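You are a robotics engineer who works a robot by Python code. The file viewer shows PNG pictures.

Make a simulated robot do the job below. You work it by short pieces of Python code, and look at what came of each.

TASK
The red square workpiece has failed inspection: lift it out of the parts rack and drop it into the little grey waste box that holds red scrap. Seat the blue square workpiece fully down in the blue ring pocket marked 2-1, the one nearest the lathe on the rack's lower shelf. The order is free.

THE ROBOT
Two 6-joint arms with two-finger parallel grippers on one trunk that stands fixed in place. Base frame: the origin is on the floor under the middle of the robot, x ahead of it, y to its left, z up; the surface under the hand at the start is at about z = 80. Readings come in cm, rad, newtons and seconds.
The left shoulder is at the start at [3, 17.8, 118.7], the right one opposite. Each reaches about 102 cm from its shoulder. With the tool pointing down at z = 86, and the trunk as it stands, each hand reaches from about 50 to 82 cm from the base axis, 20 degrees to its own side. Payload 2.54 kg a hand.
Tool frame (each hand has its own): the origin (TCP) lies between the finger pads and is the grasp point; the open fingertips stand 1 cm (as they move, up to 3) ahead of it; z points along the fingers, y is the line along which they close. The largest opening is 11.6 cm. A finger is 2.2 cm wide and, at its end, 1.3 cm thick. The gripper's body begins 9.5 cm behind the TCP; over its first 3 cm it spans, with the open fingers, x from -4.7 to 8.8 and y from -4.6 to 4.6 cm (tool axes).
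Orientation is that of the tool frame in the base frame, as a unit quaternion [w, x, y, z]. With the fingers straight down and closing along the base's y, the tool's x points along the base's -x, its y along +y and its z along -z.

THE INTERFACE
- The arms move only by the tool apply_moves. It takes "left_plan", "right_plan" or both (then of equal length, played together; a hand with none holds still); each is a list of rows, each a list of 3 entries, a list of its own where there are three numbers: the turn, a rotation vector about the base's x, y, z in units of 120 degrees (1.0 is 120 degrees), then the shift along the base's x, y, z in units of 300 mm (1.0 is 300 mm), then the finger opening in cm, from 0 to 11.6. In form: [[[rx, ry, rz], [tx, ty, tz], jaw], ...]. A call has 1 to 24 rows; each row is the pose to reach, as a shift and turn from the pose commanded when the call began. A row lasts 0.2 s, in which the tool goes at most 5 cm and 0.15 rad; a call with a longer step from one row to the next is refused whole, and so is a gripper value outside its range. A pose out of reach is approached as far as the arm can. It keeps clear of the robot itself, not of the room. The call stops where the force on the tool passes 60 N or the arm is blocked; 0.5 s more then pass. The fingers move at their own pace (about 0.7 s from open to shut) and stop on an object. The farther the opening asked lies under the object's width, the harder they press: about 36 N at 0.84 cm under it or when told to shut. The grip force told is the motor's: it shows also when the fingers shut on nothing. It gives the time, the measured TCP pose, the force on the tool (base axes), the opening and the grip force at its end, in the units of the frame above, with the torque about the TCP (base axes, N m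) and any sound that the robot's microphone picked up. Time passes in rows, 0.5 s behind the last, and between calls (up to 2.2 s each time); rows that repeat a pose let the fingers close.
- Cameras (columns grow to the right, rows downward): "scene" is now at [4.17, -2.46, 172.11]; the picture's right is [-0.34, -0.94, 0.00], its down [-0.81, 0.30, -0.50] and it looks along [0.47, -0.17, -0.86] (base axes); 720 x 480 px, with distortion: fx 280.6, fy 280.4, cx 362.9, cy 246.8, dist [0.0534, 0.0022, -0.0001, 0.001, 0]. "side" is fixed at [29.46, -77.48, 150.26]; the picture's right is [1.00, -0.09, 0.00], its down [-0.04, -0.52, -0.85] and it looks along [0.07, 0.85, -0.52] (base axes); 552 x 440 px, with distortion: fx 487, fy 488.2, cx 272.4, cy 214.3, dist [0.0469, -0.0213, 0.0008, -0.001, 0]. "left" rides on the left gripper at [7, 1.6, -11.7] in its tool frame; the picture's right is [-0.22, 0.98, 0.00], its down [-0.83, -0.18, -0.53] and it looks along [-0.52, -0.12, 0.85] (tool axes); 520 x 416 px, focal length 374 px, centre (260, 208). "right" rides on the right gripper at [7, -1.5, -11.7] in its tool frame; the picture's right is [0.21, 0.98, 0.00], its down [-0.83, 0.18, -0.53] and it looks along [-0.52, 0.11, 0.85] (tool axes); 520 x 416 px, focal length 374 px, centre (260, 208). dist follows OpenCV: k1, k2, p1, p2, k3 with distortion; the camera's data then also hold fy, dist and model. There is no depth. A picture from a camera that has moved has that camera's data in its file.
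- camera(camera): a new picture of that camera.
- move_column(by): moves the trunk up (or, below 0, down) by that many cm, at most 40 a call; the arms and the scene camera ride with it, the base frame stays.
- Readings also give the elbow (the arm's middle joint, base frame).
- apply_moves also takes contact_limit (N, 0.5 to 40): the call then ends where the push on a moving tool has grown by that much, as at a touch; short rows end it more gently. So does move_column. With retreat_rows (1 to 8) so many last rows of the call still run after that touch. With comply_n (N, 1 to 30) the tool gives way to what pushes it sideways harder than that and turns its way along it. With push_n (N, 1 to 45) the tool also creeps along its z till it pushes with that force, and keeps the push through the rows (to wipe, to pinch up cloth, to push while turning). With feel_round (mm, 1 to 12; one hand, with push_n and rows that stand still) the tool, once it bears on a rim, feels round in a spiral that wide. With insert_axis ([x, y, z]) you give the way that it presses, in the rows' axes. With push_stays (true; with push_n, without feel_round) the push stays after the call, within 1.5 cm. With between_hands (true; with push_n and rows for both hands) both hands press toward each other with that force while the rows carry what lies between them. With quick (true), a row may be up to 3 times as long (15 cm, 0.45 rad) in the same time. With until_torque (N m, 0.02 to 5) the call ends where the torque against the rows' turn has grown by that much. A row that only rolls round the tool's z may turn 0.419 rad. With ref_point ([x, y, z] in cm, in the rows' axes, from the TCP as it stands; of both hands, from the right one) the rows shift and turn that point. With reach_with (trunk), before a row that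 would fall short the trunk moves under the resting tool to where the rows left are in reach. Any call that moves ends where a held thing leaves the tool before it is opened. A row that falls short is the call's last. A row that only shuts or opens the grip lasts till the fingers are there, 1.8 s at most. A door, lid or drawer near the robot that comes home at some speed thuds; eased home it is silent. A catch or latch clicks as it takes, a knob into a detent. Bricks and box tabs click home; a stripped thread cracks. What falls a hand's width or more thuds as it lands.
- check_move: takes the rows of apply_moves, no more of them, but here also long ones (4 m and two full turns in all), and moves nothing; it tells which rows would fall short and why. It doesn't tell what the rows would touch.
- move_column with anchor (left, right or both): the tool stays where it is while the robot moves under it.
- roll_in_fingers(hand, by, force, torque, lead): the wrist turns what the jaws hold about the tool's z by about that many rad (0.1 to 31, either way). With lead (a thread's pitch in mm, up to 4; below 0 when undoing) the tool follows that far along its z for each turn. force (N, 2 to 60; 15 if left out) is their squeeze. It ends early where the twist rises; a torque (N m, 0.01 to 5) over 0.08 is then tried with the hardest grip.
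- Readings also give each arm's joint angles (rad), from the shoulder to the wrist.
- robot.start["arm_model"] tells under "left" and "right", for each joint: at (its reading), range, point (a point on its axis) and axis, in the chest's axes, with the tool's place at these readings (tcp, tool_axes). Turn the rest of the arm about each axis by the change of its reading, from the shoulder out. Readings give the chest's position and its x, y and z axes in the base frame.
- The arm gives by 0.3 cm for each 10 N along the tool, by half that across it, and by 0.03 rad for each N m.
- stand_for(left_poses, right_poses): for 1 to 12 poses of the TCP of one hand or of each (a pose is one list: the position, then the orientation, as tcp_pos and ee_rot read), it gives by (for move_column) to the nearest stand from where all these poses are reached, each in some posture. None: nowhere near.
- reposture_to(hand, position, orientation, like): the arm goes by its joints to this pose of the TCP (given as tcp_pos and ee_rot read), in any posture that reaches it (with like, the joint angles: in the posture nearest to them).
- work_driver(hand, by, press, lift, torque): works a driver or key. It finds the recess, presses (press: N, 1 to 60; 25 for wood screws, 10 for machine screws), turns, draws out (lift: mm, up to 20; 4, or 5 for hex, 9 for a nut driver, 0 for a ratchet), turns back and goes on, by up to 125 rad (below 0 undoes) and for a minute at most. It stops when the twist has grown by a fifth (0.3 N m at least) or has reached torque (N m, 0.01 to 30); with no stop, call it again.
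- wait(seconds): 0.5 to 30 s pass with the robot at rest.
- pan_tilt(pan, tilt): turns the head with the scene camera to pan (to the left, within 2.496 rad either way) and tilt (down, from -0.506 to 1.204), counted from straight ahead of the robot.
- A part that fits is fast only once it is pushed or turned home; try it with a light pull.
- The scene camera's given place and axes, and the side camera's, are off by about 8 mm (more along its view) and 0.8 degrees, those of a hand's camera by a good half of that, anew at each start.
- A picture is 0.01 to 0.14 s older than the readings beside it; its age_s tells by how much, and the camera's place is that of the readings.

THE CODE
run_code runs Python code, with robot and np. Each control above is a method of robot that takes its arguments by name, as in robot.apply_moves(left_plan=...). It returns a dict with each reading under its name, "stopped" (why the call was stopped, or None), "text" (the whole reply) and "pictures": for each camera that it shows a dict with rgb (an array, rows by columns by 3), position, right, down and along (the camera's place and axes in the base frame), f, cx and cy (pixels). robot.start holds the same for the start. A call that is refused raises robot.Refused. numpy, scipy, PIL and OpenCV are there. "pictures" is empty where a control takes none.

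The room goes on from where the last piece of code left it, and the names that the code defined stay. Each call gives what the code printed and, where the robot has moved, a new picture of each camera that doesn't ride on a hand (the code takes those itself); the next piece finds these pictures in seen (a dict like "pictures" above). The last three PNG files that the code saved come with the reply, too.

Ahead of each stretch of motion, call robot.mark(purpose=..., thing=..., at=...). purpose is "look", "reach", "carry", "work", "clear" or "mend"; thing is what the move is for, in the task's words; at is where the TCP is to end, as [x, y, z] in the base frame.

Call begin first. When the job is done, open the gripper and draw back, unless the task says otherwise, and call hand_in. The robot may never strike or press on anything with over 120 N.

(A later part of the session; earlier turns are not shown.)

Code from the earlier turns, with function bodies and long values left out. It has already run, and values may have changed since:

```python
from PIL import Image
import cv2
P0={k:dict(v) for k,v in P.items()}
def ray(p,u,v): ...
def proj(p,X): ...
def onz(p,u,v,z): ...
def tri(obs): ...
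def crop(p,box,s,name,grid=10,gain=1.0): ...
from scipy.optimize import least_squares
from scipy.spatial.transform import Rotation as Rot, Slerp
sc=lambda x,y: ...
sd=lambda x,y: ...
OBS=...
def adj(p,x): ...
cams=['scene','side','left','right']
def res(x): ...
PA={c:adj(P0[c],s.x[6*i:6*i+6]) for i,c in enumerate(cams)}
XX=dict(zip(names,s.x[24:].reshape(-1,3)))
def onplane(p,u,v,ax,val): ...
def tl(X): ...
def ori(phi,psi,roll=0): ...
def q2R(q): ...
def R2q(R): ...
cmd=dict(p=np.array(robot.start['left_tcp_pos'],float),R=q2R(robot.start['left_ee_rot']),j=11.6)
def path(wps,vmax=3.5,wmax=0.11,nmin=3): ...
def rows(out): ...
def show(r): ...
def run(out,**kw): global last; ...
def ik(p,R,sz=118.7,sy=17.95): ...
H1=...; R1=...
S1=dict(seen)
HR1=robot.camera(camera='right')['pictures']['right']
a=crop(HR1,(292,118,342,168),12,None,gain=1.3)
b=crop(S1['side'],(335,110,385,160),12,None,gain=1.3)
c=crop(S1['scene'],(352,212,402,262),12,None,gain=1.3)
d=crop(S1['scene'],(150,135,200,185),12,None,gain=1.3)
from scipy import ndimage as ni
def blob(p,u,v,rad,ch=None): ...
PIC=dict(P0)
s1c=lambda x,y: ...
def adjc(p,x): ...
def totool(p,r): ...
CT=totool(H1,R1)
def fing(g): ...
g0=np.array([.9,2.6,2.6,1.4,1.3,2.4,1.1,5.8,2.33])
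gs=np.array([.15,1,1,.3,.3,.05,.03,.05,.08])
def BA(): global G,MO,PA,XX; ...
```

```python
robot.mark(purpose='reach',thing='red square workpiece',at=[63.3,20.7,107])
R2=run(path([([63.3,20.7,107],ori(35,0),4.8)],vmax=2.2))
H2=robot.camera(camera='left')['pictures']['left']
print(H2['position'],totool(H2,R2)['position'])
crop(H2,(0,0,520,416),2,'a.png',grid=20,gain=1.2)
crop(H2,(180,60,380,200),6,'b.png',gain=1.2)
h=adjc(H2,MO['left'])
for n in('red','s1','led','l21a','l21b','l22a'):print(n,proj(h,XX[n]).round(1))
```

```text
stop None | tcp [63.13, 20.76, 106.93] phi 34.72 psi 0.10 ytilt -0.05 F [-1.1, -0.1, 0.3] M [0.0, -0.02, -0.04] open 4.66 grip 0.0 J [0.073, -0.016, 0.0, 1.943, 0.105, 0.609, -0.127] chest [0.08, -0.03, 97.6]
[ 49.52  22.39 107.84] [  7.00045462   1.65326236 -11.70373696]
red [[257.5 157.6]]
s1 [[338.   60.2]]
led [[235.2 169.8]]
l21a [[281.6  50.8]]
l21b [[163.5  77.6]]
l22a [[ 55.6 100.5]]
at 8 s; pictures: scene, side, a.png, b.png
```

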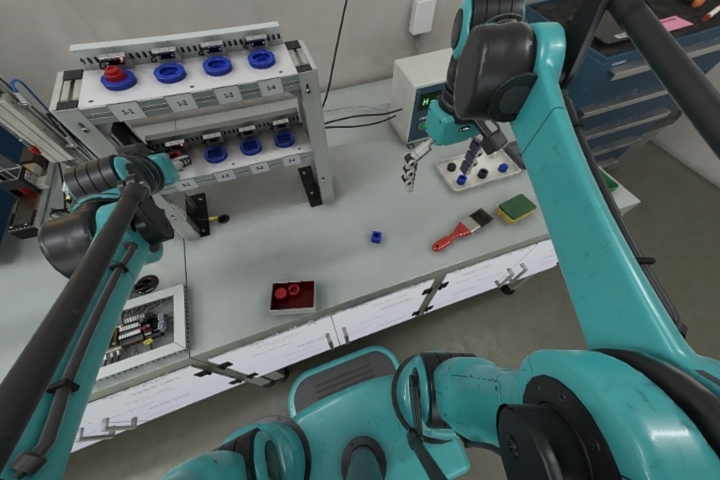

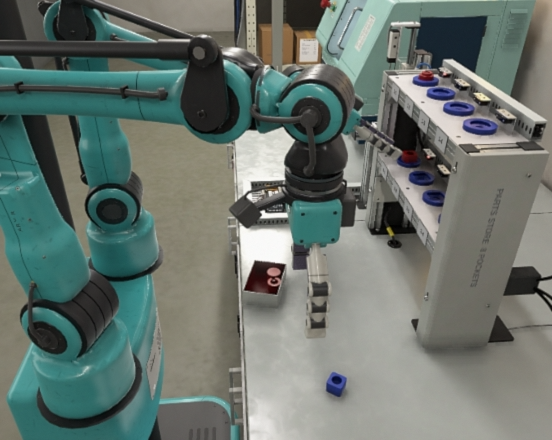

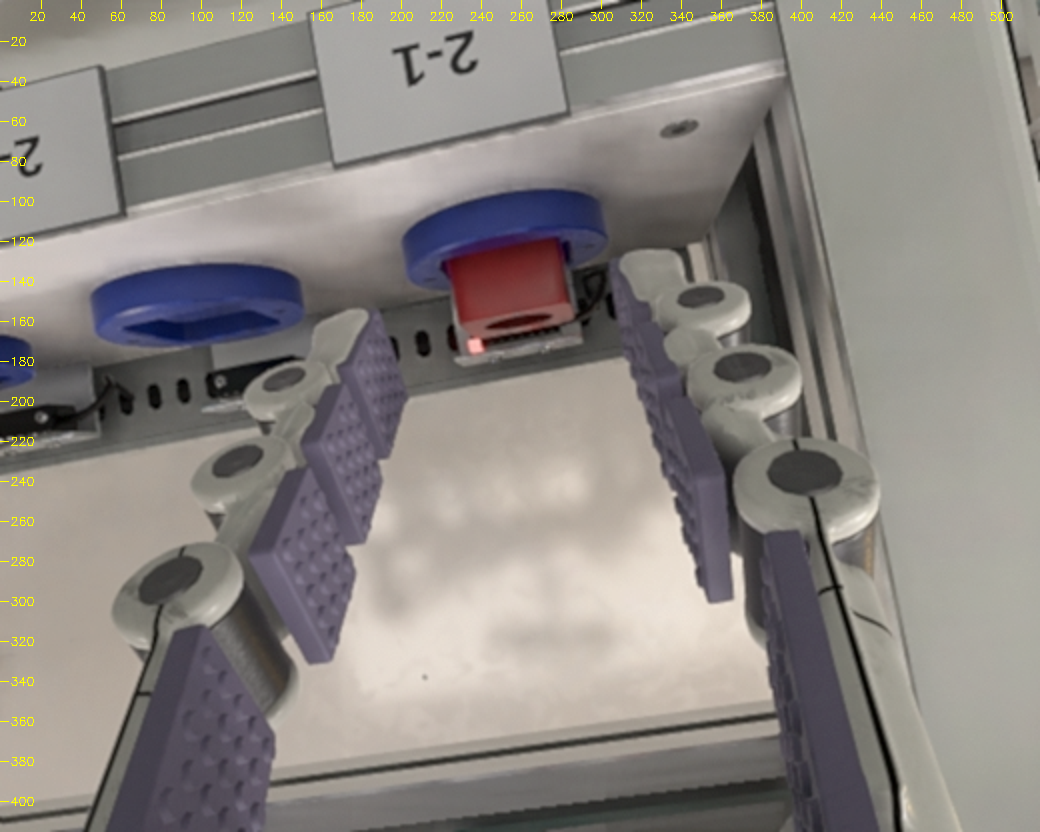

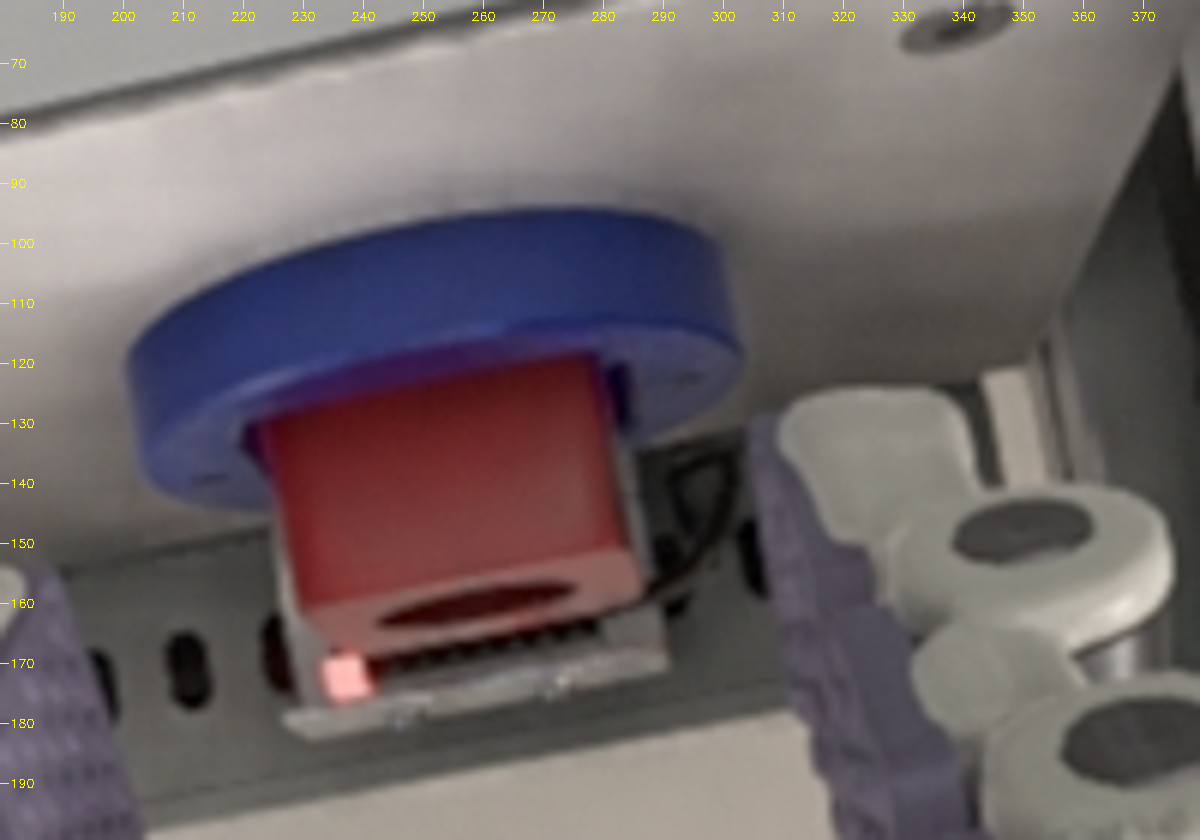

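```python
S2=dict(seen)
PIC['left2']=H2
OBS['red']['left2']=(259,160.4);OBS['s1']['left2']=(339,64);OBS['led']['left2']=(237.4,172.2);OBS['l21a']['left2']=(283,55.5);OBS['l21b']['left2']=(165.5,82.5);OBS['l22a']['left2']=(60.5,106.5)
OBS['ra']=dict(left1=(236.3,115.8),left2=(214.2,139.2));OBS['rb']=dict(left1=(296.8,102.3),left2=(294,122.5))
CT['position']=np.array([7,1.56,-11.7])
def BA():
    global XX,MO,PA,G
    names=list(OBS);X0=np.array([tri([(PIC[c],*uv) for c,uv in OBS[n].items()])[0] for n in names])
    pk=list(PIC);n0=33+3*len(pk)
    def mk(x): return {c:adj(adjc(PIC[c],x[6*cams.index(c.rstrip('0123456789')):][:6]),np.r_[x[33+3*i:36+3*i],0,0,0]) for i,c in enumerate(pk)}
    def res(x):
        C=mk(x);X=x[n0:].reshape(-1,3);r=[]
        for c in pk:
            ii=[i for i,n in enumerate(names) if c in OBS[n]]
            if ii: r+=list(((proj(C[c],X[ii])-np.array([OBS[names[i]][c] for i in ii]))/.6).ravel())
        ct=adjc(CT,x[12:18]);F=fing(x[24:33])
        r+=list((proj(ct,[f[0] for f in F])-np.array([f[1] for f in F])).ravel())
        r+=list((x[24:33]-g0)/gs)+list(x[33:n0]/.08)
        for i,c in enumerate(cams):
            k=1 if i<2 else .55
            r+=list(x[6*i:6*i+3]/(np.array([.5,.5,.8])*k))+list(x[6*i+3:6*i+6]/(.008*k))
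        return np.array(r)
    s=least_squares(res,np.r_[np.zeros(24),g0,np.zeros(3*len(pk)),X0.ravel()],loss='soft_l1')
    MO=dict(zip(cams,s.x[:24].reshape(4,6)));G=s.x[24:33]
    print(s.cost,s.x[:24].reshape(4,6).round(3),G.round(2));print(dict(zip(pk,s.x[33:n0].reshape(-1,3).round(2).tolist())))
    PA=mk(s.x);XX=dict(zip(names,s.x[n0:].reshape(-1,3)))
    for n in names:print(n,XX[n].round(2),[round(float(np.linalg.norm(proj(PA[c],XX[n])[0]-uv)),1) for c,uv in OBS[n].items()])
BA()
def overlay(p,segs,box,s,name,gain=1.3,flip=False):
    im=crop(p,box,s,None,gain=gain,grid=10 if s>3 else 20)
    for pts,col in segs:
        uv=(proj(p,pts)-np.array(box[:2])+.5)*s
        cv2.polylines(im,[np.round(uv*16).astype(np.int32)],False,col,1,cv2.LINE_AA,4)
    if name:Image.fromarray(im).save(name)
    return im
def tw(r,pts): return q2R(r['left_ee_rot']).apply(np.array(pts,float))+r['left_tcp_pos']
pad=lambda y,z=2.87:[(1.1,y,z-5),(1.1,y,z),(-1.1,y,z),(-1.1,y,z-5)]
sp=dict(PA['side']);sp['rgb']=S2['side']['rgb']
c=XX['red'];sq=lambda c,h,dz=0:[c+np.array([a*h,b*h,dz]) for a,b in[(1,1),(1,-1),(-1,-1),(-1,1),(1,1)]]
overlay(sp,[(tw(R2,pad(2.35,G[1])),(0,255,0)),(tw(R2,pad(-2.35,G[1])),(0,255,0)),(tw(R2,pad(-3.5,G[1])),(255,255,0)),(sq(c,1.4),(0,255,255))],(350,105,440,180),12,'a.png');
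```

```text
31.460177695580157 [[ 0.211 -0.534 -0.424  0.006  0.001 -0.   ]
 [ 0.28  -0.239 -0.689 -0.006 -0.002 -0.002]
 [ 0.24   0.093  0.698 -0.     0.007 -0.002]
 [ 0.316 -0.199  0.053 -0.     0.004  0.001]] [0.9  2.86 2.62 1.14 1.28 2.43 1.1  5.78 2.38]
{'scene': [0.01, -0.01, 0.0], 'right': [-0.01, 0.06, -0.01], 'left': [0.01, 0.15, -0.01], 'side': [0.01, -0.0, 0.01], 'left1': [0.06, -0.02, 0.07], 'right1': [-0.0, -0.03, 0.0], 'scene1': [-0.01, -0.0, 0.0], 'left2': [-0.07, -0.08, -0.05]}
red [ 69.19  20.83 104.43] [0.2, 0.1, 0.2, 0.1, 0.1, 0.0]
s1 [ 65.23  25.02 101.96] [0.1, 0.2, 0.2, 0.4, 0.3]
s2 [ 65.26   8.98 101.96] [0.1, 0.2, 0.2, 0.1, 0.1, 0.2]
s3 [ 65.25  -7.65 102.04] [0.1, 0.1, 0.3]
t3 [ 65.3   -7.63 120.4 ] [0.1, 0.3, 0.2, 0.3]
t2 [ 65.25   8.89 120.43] [0.3, 0.1, 0.2]
blue [ 45.53 -22.04  82.19] [0.1, 0.2, 0.3, 0.2]
b1 [40.04  9.24 83.61] [0.2, 0.2, 0.2]
b2 [37.03 -1.1  83.6 ] [0.5, 0.1, 0.2]
b3 [30.13  0.81 83.74] [0.2, 0.1]
b4 [32.94 11.32 83.55] [0.3, 0.5, 0.3]
pul [ 63.56  28.43 116.86] [0.6, 0.7, 0.7, 0.3, 0.7]
pur [ 63.5  -12.18 116.98] [0.1, 0.2, 0.1]
pll [63.36 28.38 91.08] [0.6, 0.6, 0.1, 0.5]
plr [ 63.46 -12.12  91.03] [0.3, 0.4, 0.2, 0.3, 0.3]
l21a [ 63.72  22.85 101.79] [0.1, 0.3, 0.2]
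l21b [ 63.54  18.37 101.89] [1.0, 0.1, 0.8, 0.2]
t1 [ 65.19  24.93 120.47] [0.0, 0.0]
l22a [ 63.79  13.93 101.76] [0.5, 0.6, 1.2, 0.7]
l11a [ 63.78  22.89 117.19] [0.3, 0.1, 0.9]
l11b [ 63.91  18.34 117.27] [0.3, 0.3, 1.0]
led [ 72.9   19.05 104.21] [0.4, 0.2, 0.2, 0.3, 0.2, 0.4]
ra [ 69.55  18.64 102.79] [0.0, 0.0]
rb [ 69.15  22.94 102.87] [0.0, 0.0]
at 8 s; pictures: a.png
```

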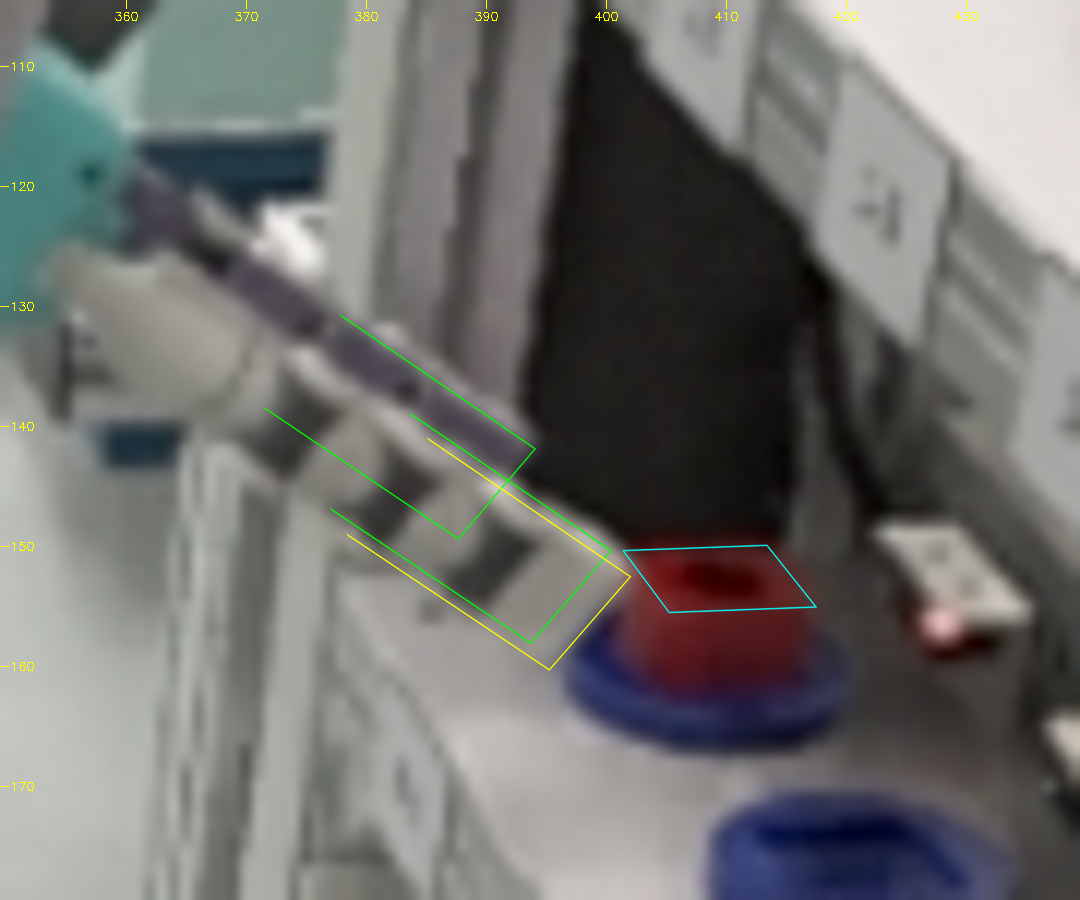

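```python
GR=np.array([67.85,20.85,105.88])
robot.mark(purpose='reach',thing='red square workpiece',at=GR.tolist())
R3=run(path([(GR,ori(35,0),4.8)],vmax=1.5),contact_limit=8)
H3=robot.camera(camera='left')['pictures']['left'];print(H3['position'])
h=adjc(H3,MO['left'])
overlay(h,[(sq(XX['red'],1.4),(0,255,255))],(150,70,380,230),5,'a.png')
sp['rgb']=robot.camera(camera='side')['pictures']['side']['rgb']
crop(sp,(350,80,450,180),9,'b.png',gain=1.3);
```

```text
stop None | tcp [67.7, 20.87, 105.76] phi 34.72 psi 0.10 ytilt -0.05 F [-0.8, 0.4, 0.0] M [-0.01, 0.02, 0.01] open 4.66 grip 0.1 J [0.068, 0.126, 0.0, 1.972, 0.096, 0.609, -0.117] chest [0.1, -0.03, 97.6]
[ 54.04  22.48 106.61]
at 11 s; pictures: scene, side, a.png, b.png
```

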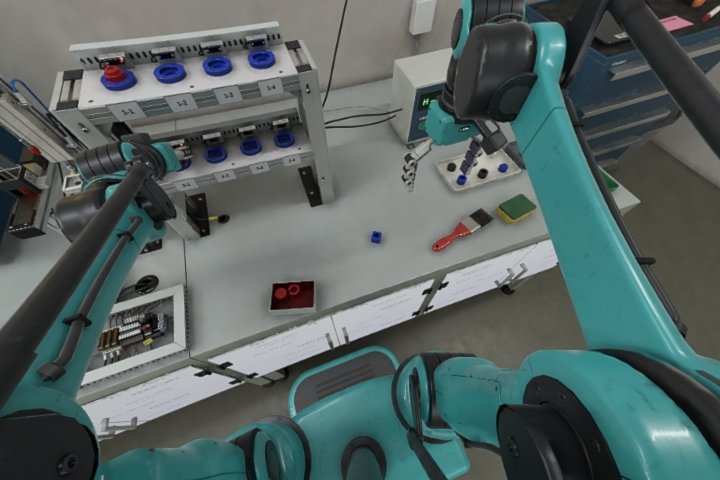

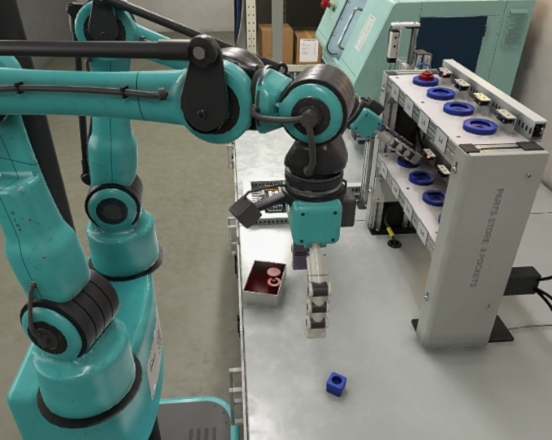

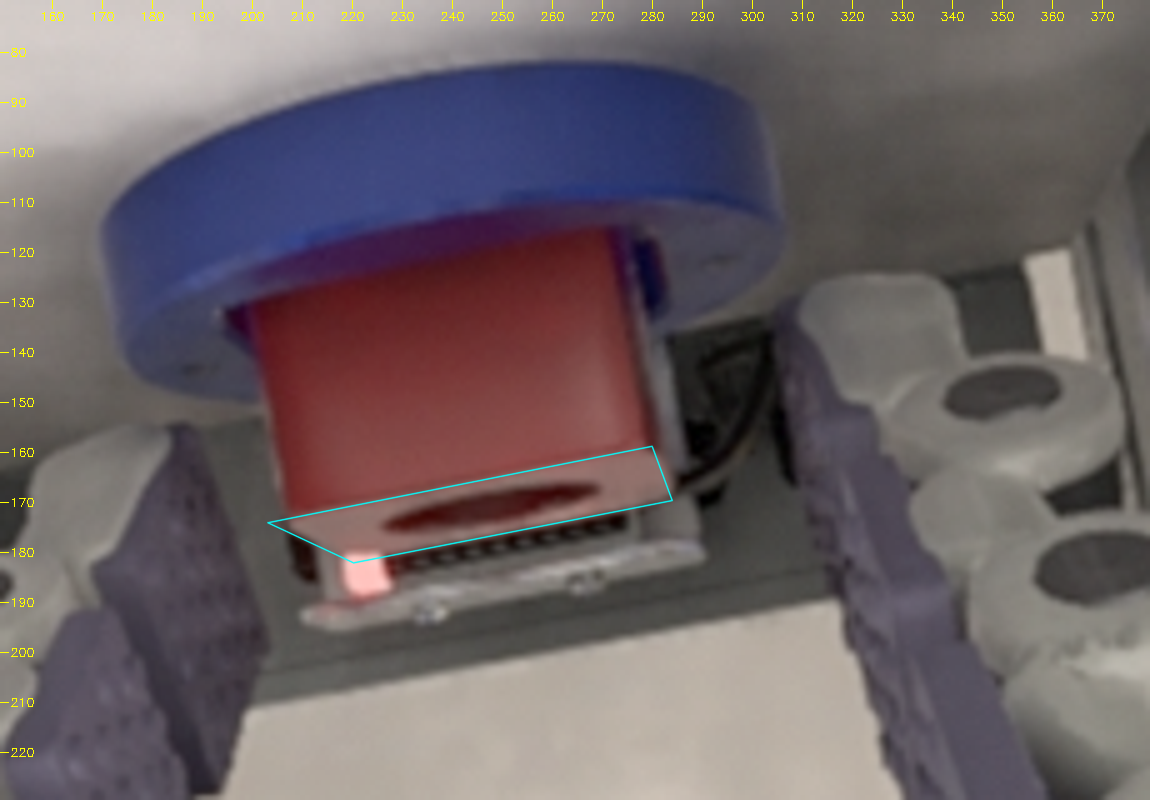

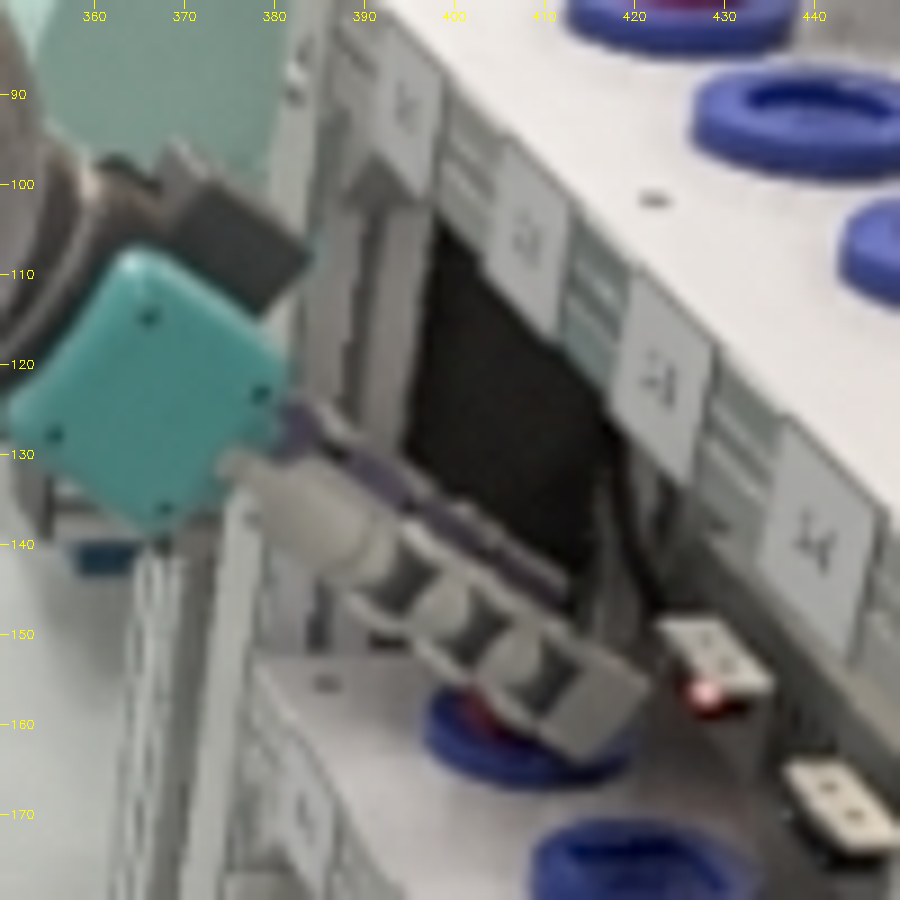

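```python
S3=dict(seen)
R4=run([(cmd['p'],cmd['R'],2.0)])
H4=robot.camera(camera='left')['pictures']['left'];print(H4['position'])
overlay(adjc(H4,MO['left']),[(sq(XX['red'],1.4),(0,255,255))],(150,70,380,230),5,'a.png');
```

```text
stop None | tcp [67.71, 20.89, 105.79] phi 34.72 psi 0.10 ytilt -0.05 F [-0.1, 0.5, 1.2] M [0.01, -0.08, 0.0] open 2.85 grip 32.4 J [0.07, 0.126, 0.0, 1.97, 0.096, 0.609, -0.117] chest [0.08, -0.03, 97.6]
[ 54.05  22.5  106.64]
at 12 s; pictures: scene, side, a.png
```

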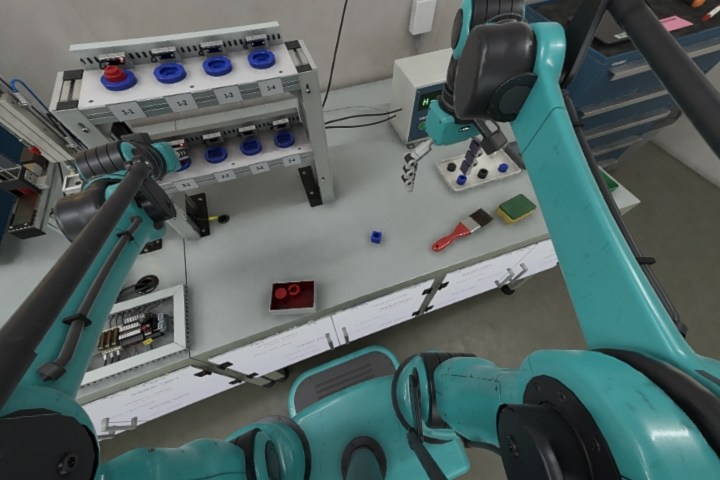

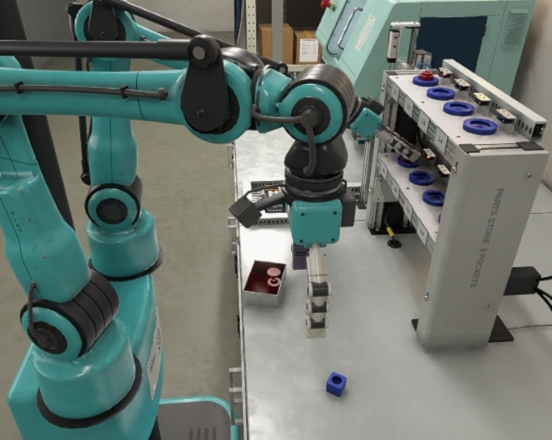

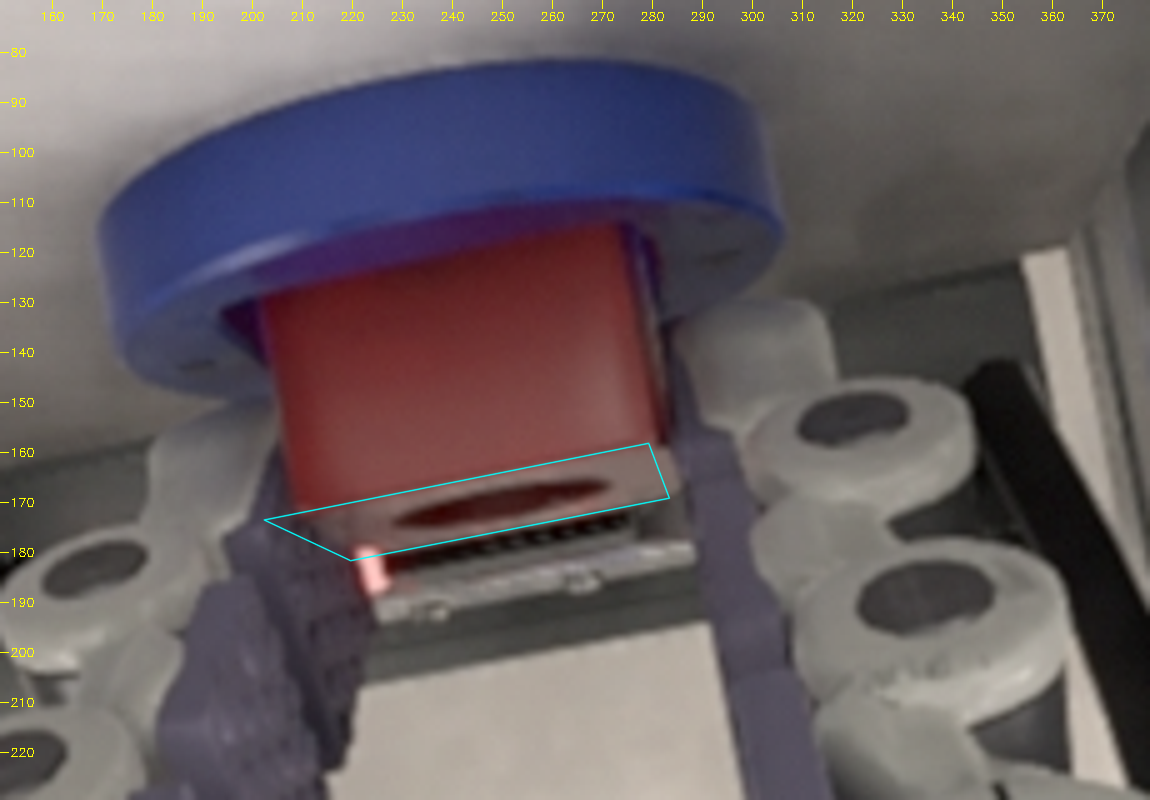

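```python
robot.mark(purpose='carry',thing='red square workpiece',at=[60,20.85,108.5])
R0=ori(35,0)
o=[(GR+np.array(d),R0,2.0) for d in [(0,0,.25),(0,0,.7),(0,0,1.2),(-.15,0,1.65),(-.9,0,2.0),(-2.6,0,2.3),(-5,0,2.5),(-7,0,2.6),(-7.85,0,2.62)]]
R5=run(o)
H5=robot.camera(camera='left')['pictures']['left'];print(H5['position'])
overlay(adjc(H5,MO['left']),[],(150,40,380,230),5,'a.png');
```

```text
stop None | tcp [59.75, 21.0, 108.37] phi 34.87 psi 0.15 ytilt 0.05 F [-0.3, -0.1, -0.3] M [0.03, 0.03, 0.05] open 2.85 grip 32.2 J [0.084, -0.126, 0.0, 1.885, 0.117, 0.613, -0.143] chest [0.06, -0.03, 97.6]
[ 46.1   22.47 109.36]
at 14 s; pictures: scene, side, a.png
```

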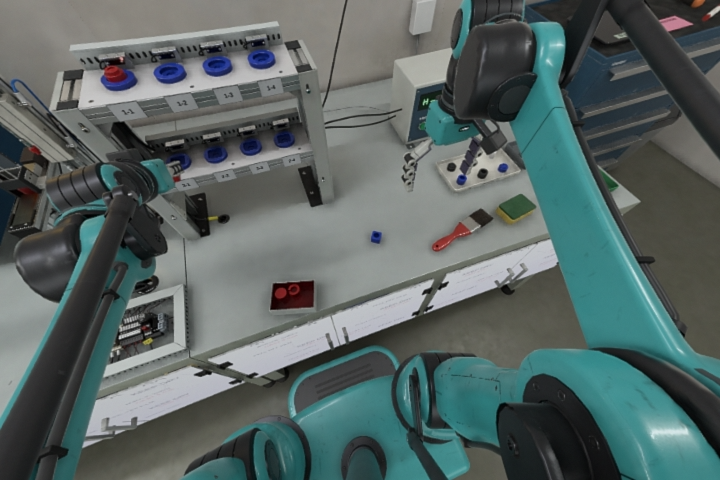

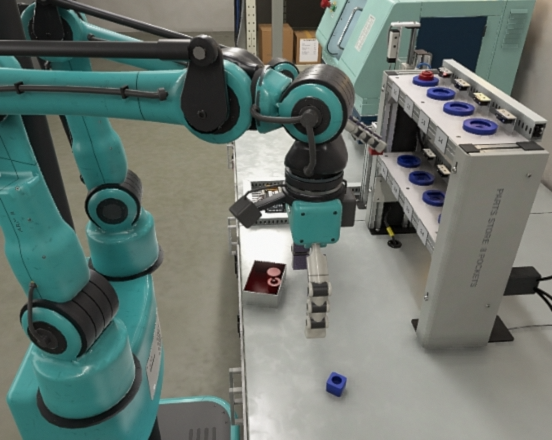

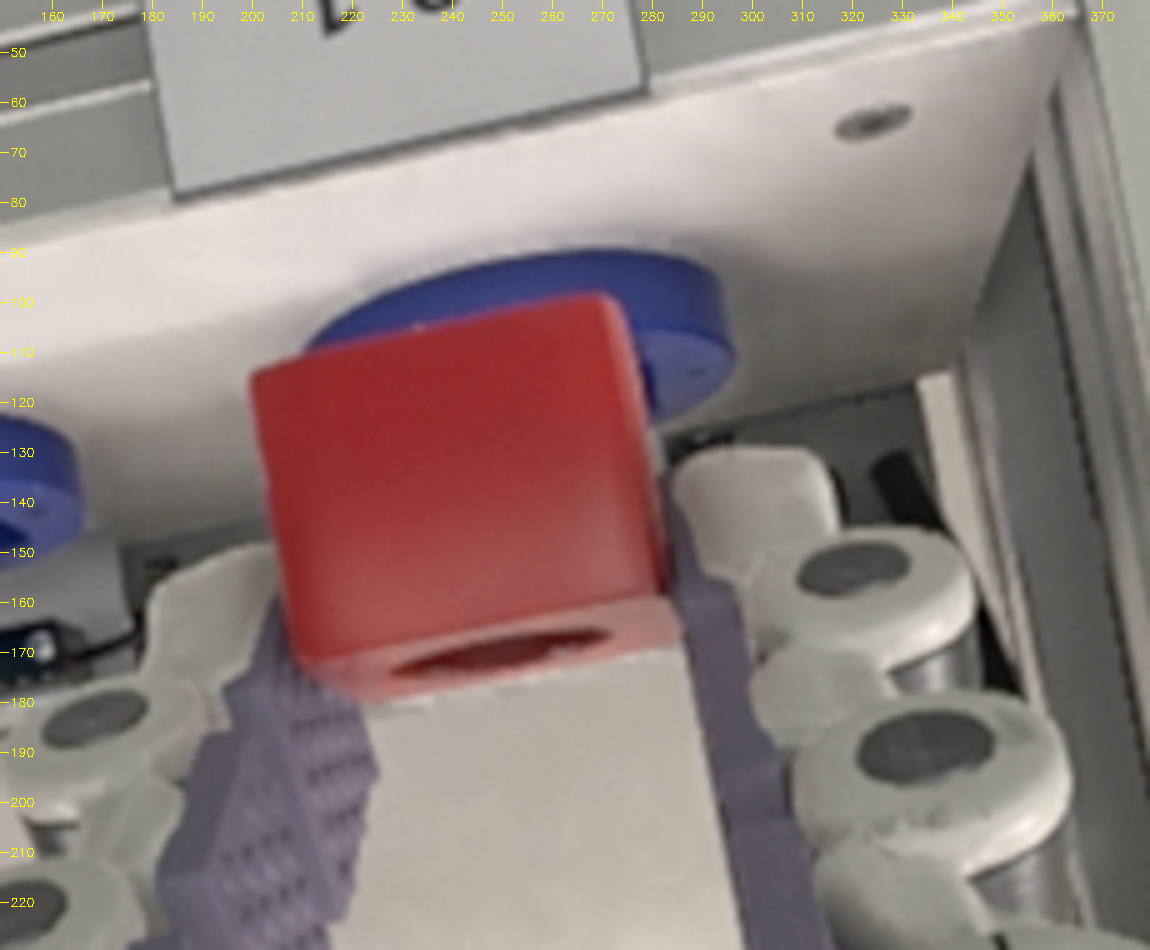

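```python
S5=dict(seen)
Rd=ori(72,-22);pc=np.array([1.15,0,2.63]);pd=np.array([34.1,3.0,85.0])-Rd.apply(pc)
o=path([([45,11,101],ori(58,-12),2.0),(pd+[.6,.3,4],ori(71,-21),2.0),(pd,Rd,2.0)],vmax=4)
for p,R,j in o: print(p.round(1),ik(p,R,97.7))
c=robot.check_move(left_plan=rows(o))['text'];print(c)
if 'fall short' not in c:
    robot.mark(purpose='carry',thing='red square workpiece',at=pd.round(1).tolist())
    R6=run(o)
    H6=robot.camera(camera='left')['pictures']['left']
    overlay(adjc(H6,MO['left']),[([XX[n] for n in('b1','b2','b3','b4','b1')],(0,255,255))],(0,0,520,416),2,'a.png')
```

```text
[ 59.2  20.4 108.2] [ 0.07 -0.13  1.88 -0.11  0.64]
[ 57.1  19.  107.4] [ 0.05 -0.17  1.86 -0.11  0.7 ]
[ 53.8  17.  106. ] [ 0.01 -0.22  1.84 -0.09  0.79]
[ 50.7  15.  104.5] [-0.03 -0.27  1.84 -0.08  0.87]
[ 47.8  13.  102.8] [-0.09 -0.31  1.84 -0.06  0.95]
[ 44.9  10.9 100.9] [-0.15 -0.34  1.86 -0.04  1.02]
[41.9  8.6 99. ] [-0.23 -0.36  1.89 -0.02  1.08]
[38.8  6.1 96.8] [-0.32 -0.37  1.93  0.01  1.15]
[36.3  4.1 94.4] [-0.41 -0.36  2.    0.03  1.21]
[34.9  3.1 91.4] [-0.45 -0.31  2.11  0.03  1.24]
[34.4  2.9 88.9] [-0.46 -0.25  2.22  0.03  1.26]
[34.4  2.9 87.9] [-0.47 -0.22  2.27  0.03  1.26]
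every row is in reach
stop None | tcp [34.25, 2.86, 87.68] phi 71.80 psi -21.98 ytilt -0.10 F [0.6, -0.3, 0.3] M [0.01, 0.0, 0.0] open 2.85 grip 32.1 J [-0.463, -0.239, 0.0, 2.264, -0.024, 1.255, 0.082] chest [0.14, 0.01, 97.54]
at 17 s; pictures: scene, side, a.png
```

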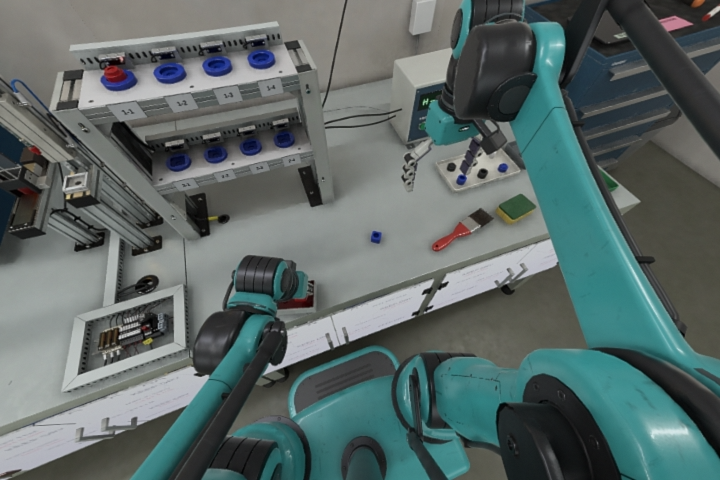

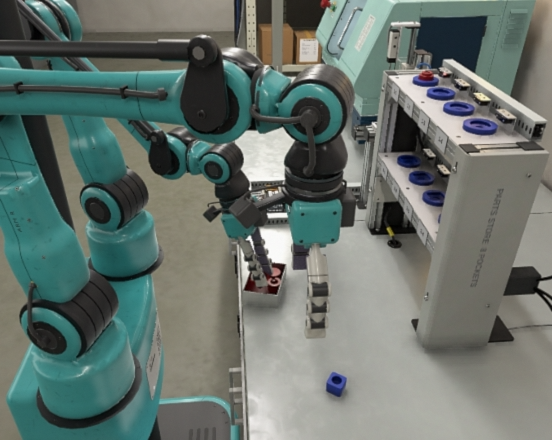

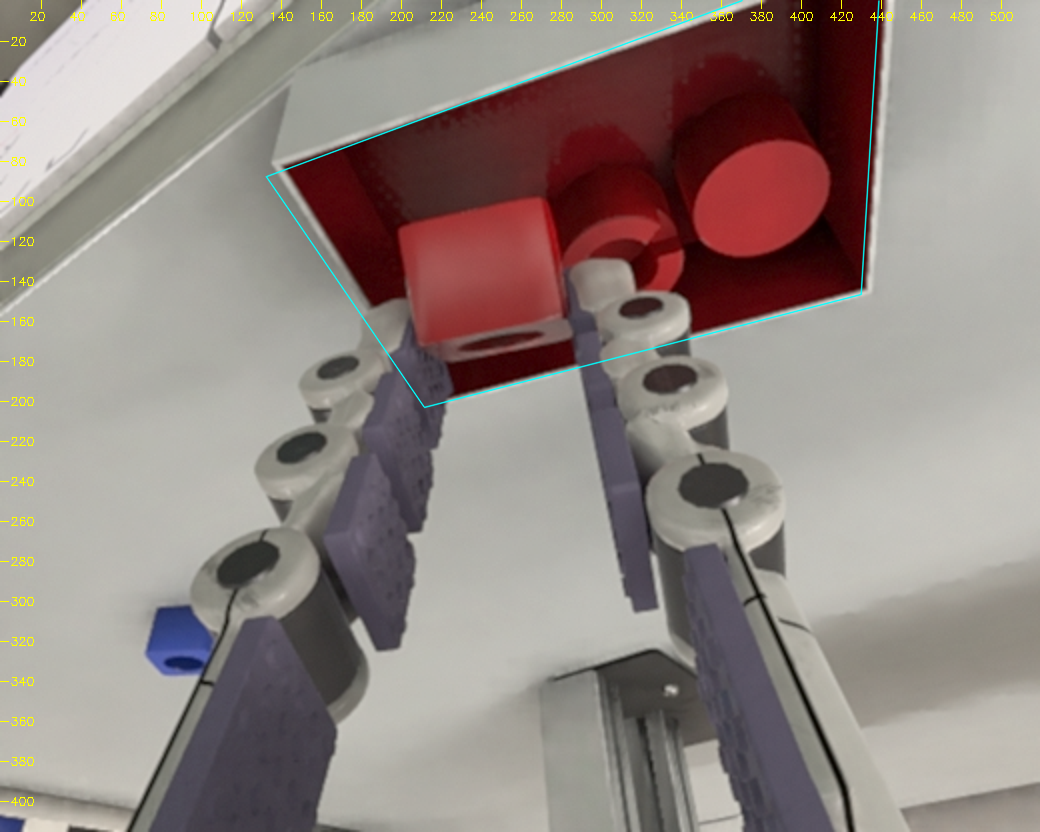

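```python
S6=dict(seen)
robot.mark(purpose='clear',thing='red square workpiece',at=pd.round(1).tolist())
R7=run([(cmd['p'],cmd['R'],4.8)])
H7=robot.camera(camera='left')['pictures']['left']
crop(H7,(0,0,520,416),2,'a.png',grid=20,gain=1.2)
def ortho(p,c,half,s,yaw=0,gain=1.3):
    n=int(2*half*s);g=(np.arange(n)+.5)/s-half
    A,B=np.meshgrid(-g,-g,indexing='ij')
    X=Rot.from_euler('z',yaw,degrees=True).apply(np.stack([A.ravel(),B.ravel(),0*A.ravel()],1))+c
    uv=proj(p,X).reshape(n,n,2).astype(np.float32)
    im=cv2.remap(np.asarray(p['rgb']).astype(np.uint8),uv[...,0],uv[...,1],cv2.INTER_CUBIC)
    return (255*(im/255.)**(1/gain)).astype(np.uint8)
def box(im,half,s,h,col=(255,255,0)):
    cv2.rectangle(im,(int((half-h)*s),)*2,(int((half+h)*s),)*2,col,1);return im
s6=dict(PA['scene1']);s6['rgb']=S6['scene']['rgb'];d6=dict(PA['side']);d6['rgb']=S6['side']['rgb']
top=[box(ortho(p,XX['blue'],3,65,-34),3,65,1.42) for p in(PA['right1'],PA['side'],s6)]
PK=np.array([69.19,20.78,102.86])
bot=[box(ortho(p,PK,3,65,0,1.8),3,65,1.6) for p in(PA['left'],d6,s6)]
Image.fromarray(np.vstack([np.hstack(top),np.hstack(bot)])).save('b.png')
print(proj(adjc(H7,MO['left']),XX['blue']))
```

```text
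stop None | tcp [34.24, 2.86, 87.63] phi 72.04 psi -21.96 ytilt -0.15 F [0.0, -0.4, -0.3] M [0.01, -0.01, 0.0] open 4.83 grip 0.1 J [-0.463, -0.237, 0.0, 2.265, -0.024, 1.257, 0.082] chest [0.14, 0.01, 97.54]
[[ 89.75793164 333.79388003]]
at 18 s; pictures: scene, side, a.png, b.png
```

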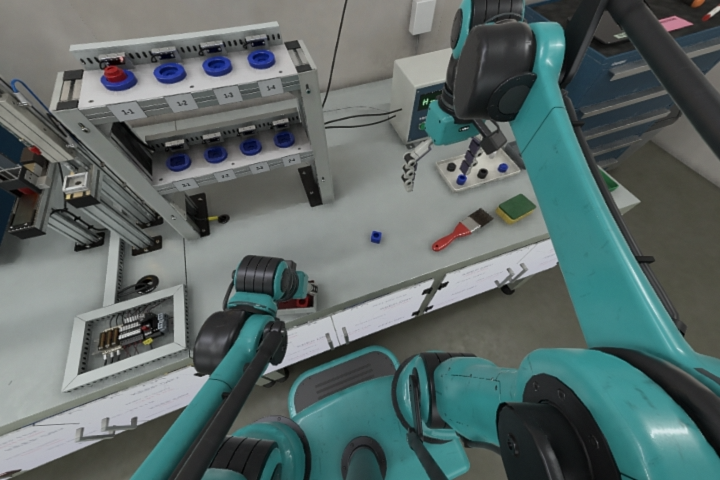

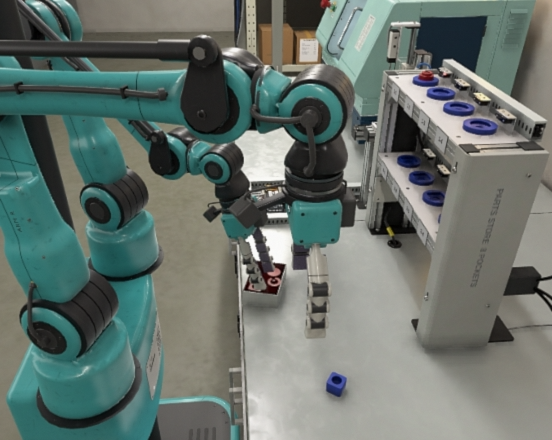

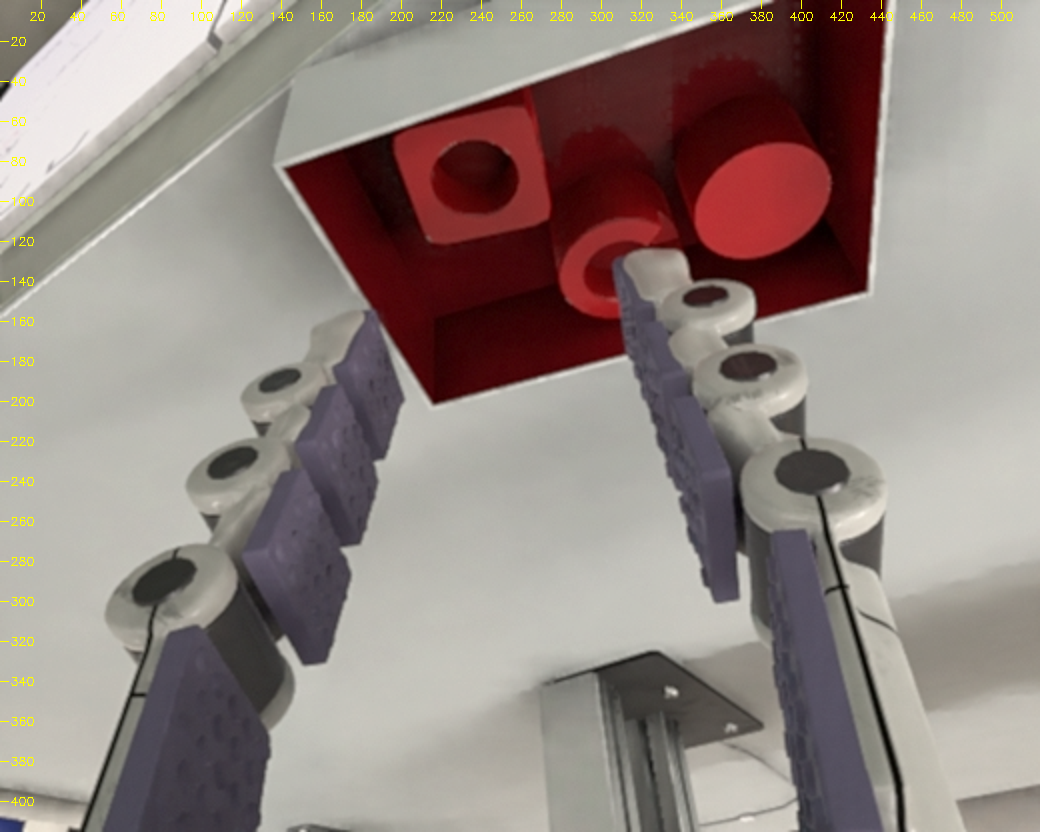

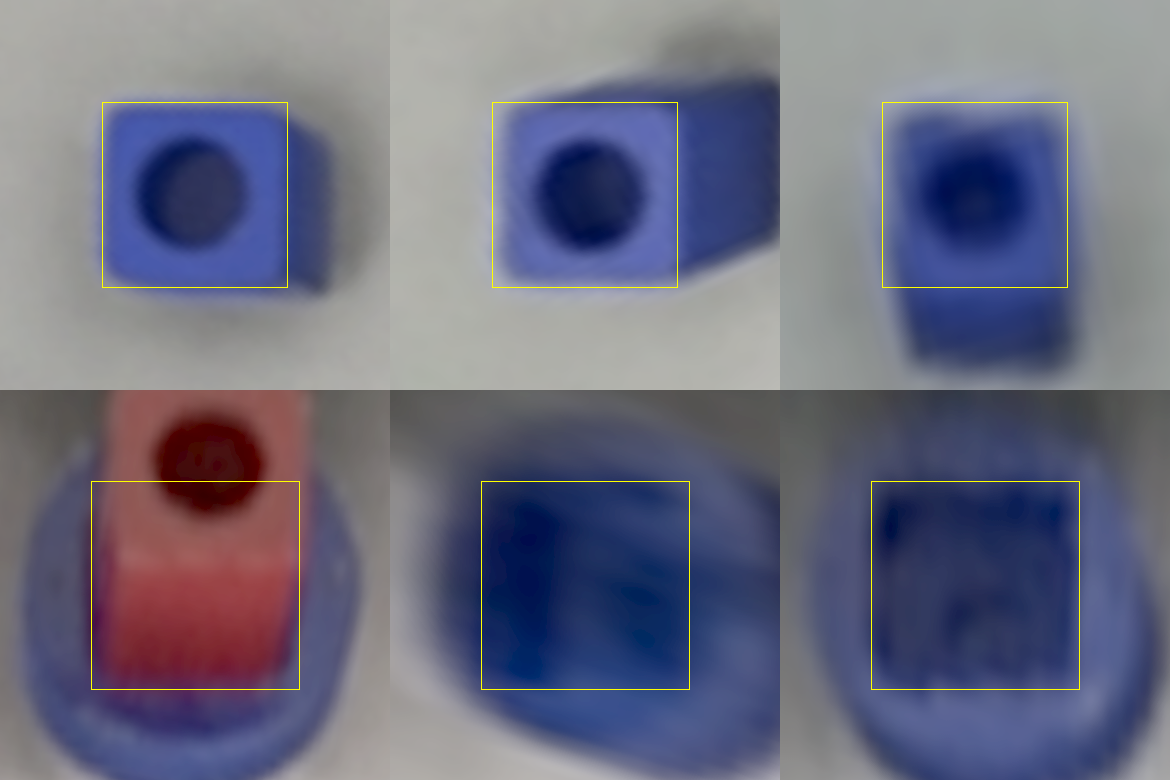

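```python
Rb=ori(35,-34);Yb=Rot.from_euler('z',-34,degrees=True)
gb=XX['blue']+Yb.apply([-1.34,0,1.5]);pb=gb+Yb.apply([-2.6,0,2.4])
o=path([([36.5,-2,91],ori(62,-25),4.8),([40,-15,89.5],ori(42,-32),4.8),(pb,Rb,4.8)],vmax=3.8)
for p,R,j in o+[(gb,Rb,0)]: print(p.round(1),ik(p,R,97.7))
c=robot.check_move(left_plan=rows(o+[(gb,Rb,4.8)]))['text'];print(c)
if 'fall short' not in c:
    robot.mark(purpose='reach',thing='blue square workpiece',at=pb.round(1).tolist())
    R8=run(o)
    H8=robot.camera(camera='left')['pictures']['left']
    sqy=lambda c,h,yaw,dz=0:[c+Rot.from_euler('z',yaw,degrees=True).apply([a*h,b*h,dz]) for a,b in[(1,1),(1,-1),(-1,-1),(-1,1),(1,1)]]
    overlay(adjc(H8,MO['left']),[(sqy(XX['blue'],1.42,-34),(0,255,255)),(sqy(XX['blue'],1.42,-34,-2.2),(255,255,0))],(150,40,380,230),5,'a.png')
```

```text
[34.7  2.2 88.5] [-0.48 -0.23  2.25  0.03  1.23]
[35.6  0.3 90.1] [-0.53 -0.26  2.2   0.05  1.16]
[36.8 -2.9 91. ] [-0.6  -0.24  2.22  0.09  1.06]
[37.8 -6.6 90.8] [-0.68 -0.16  2.3   0.14  0.96]
[ 38.7 -10.5  90.3] [-0.76 -0.06  2.41  0.2   0.87]
[ 39.7 -14.2  89.7] [-0.81  0.06  2.52  0.27  0.79]
[ 41.  -17.3  88.3] [-0.85  0.21  2.64  0.33  0.72]
[ 41.9 -19.2  86.7] [-0.86  0.33  2.74  0.36  0.68]
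[ 42.3 -19.8  86.1] [-0.87  0.38  2.77  0.37  0.66]
[ 44.4 -21.3  83.7] [-0.85  0.5   2.82  0.34  0.65]
every row is in reach
stop None | tcp [42.18, -19.81, 86.07] phi 34.91 psi -34.02 ytilt -0.10 F [-0.3, 0.4, -0.1] M [0.01, 0.03, 0.0] open 4.83 grip 0.2 J [-0.867, 0.367, 0.0, 2.772, -0.365, 0.66, 0.452] chest [0.14, -0.1, 97.62]
at 20 s; pictures: scene, side, a.png
```

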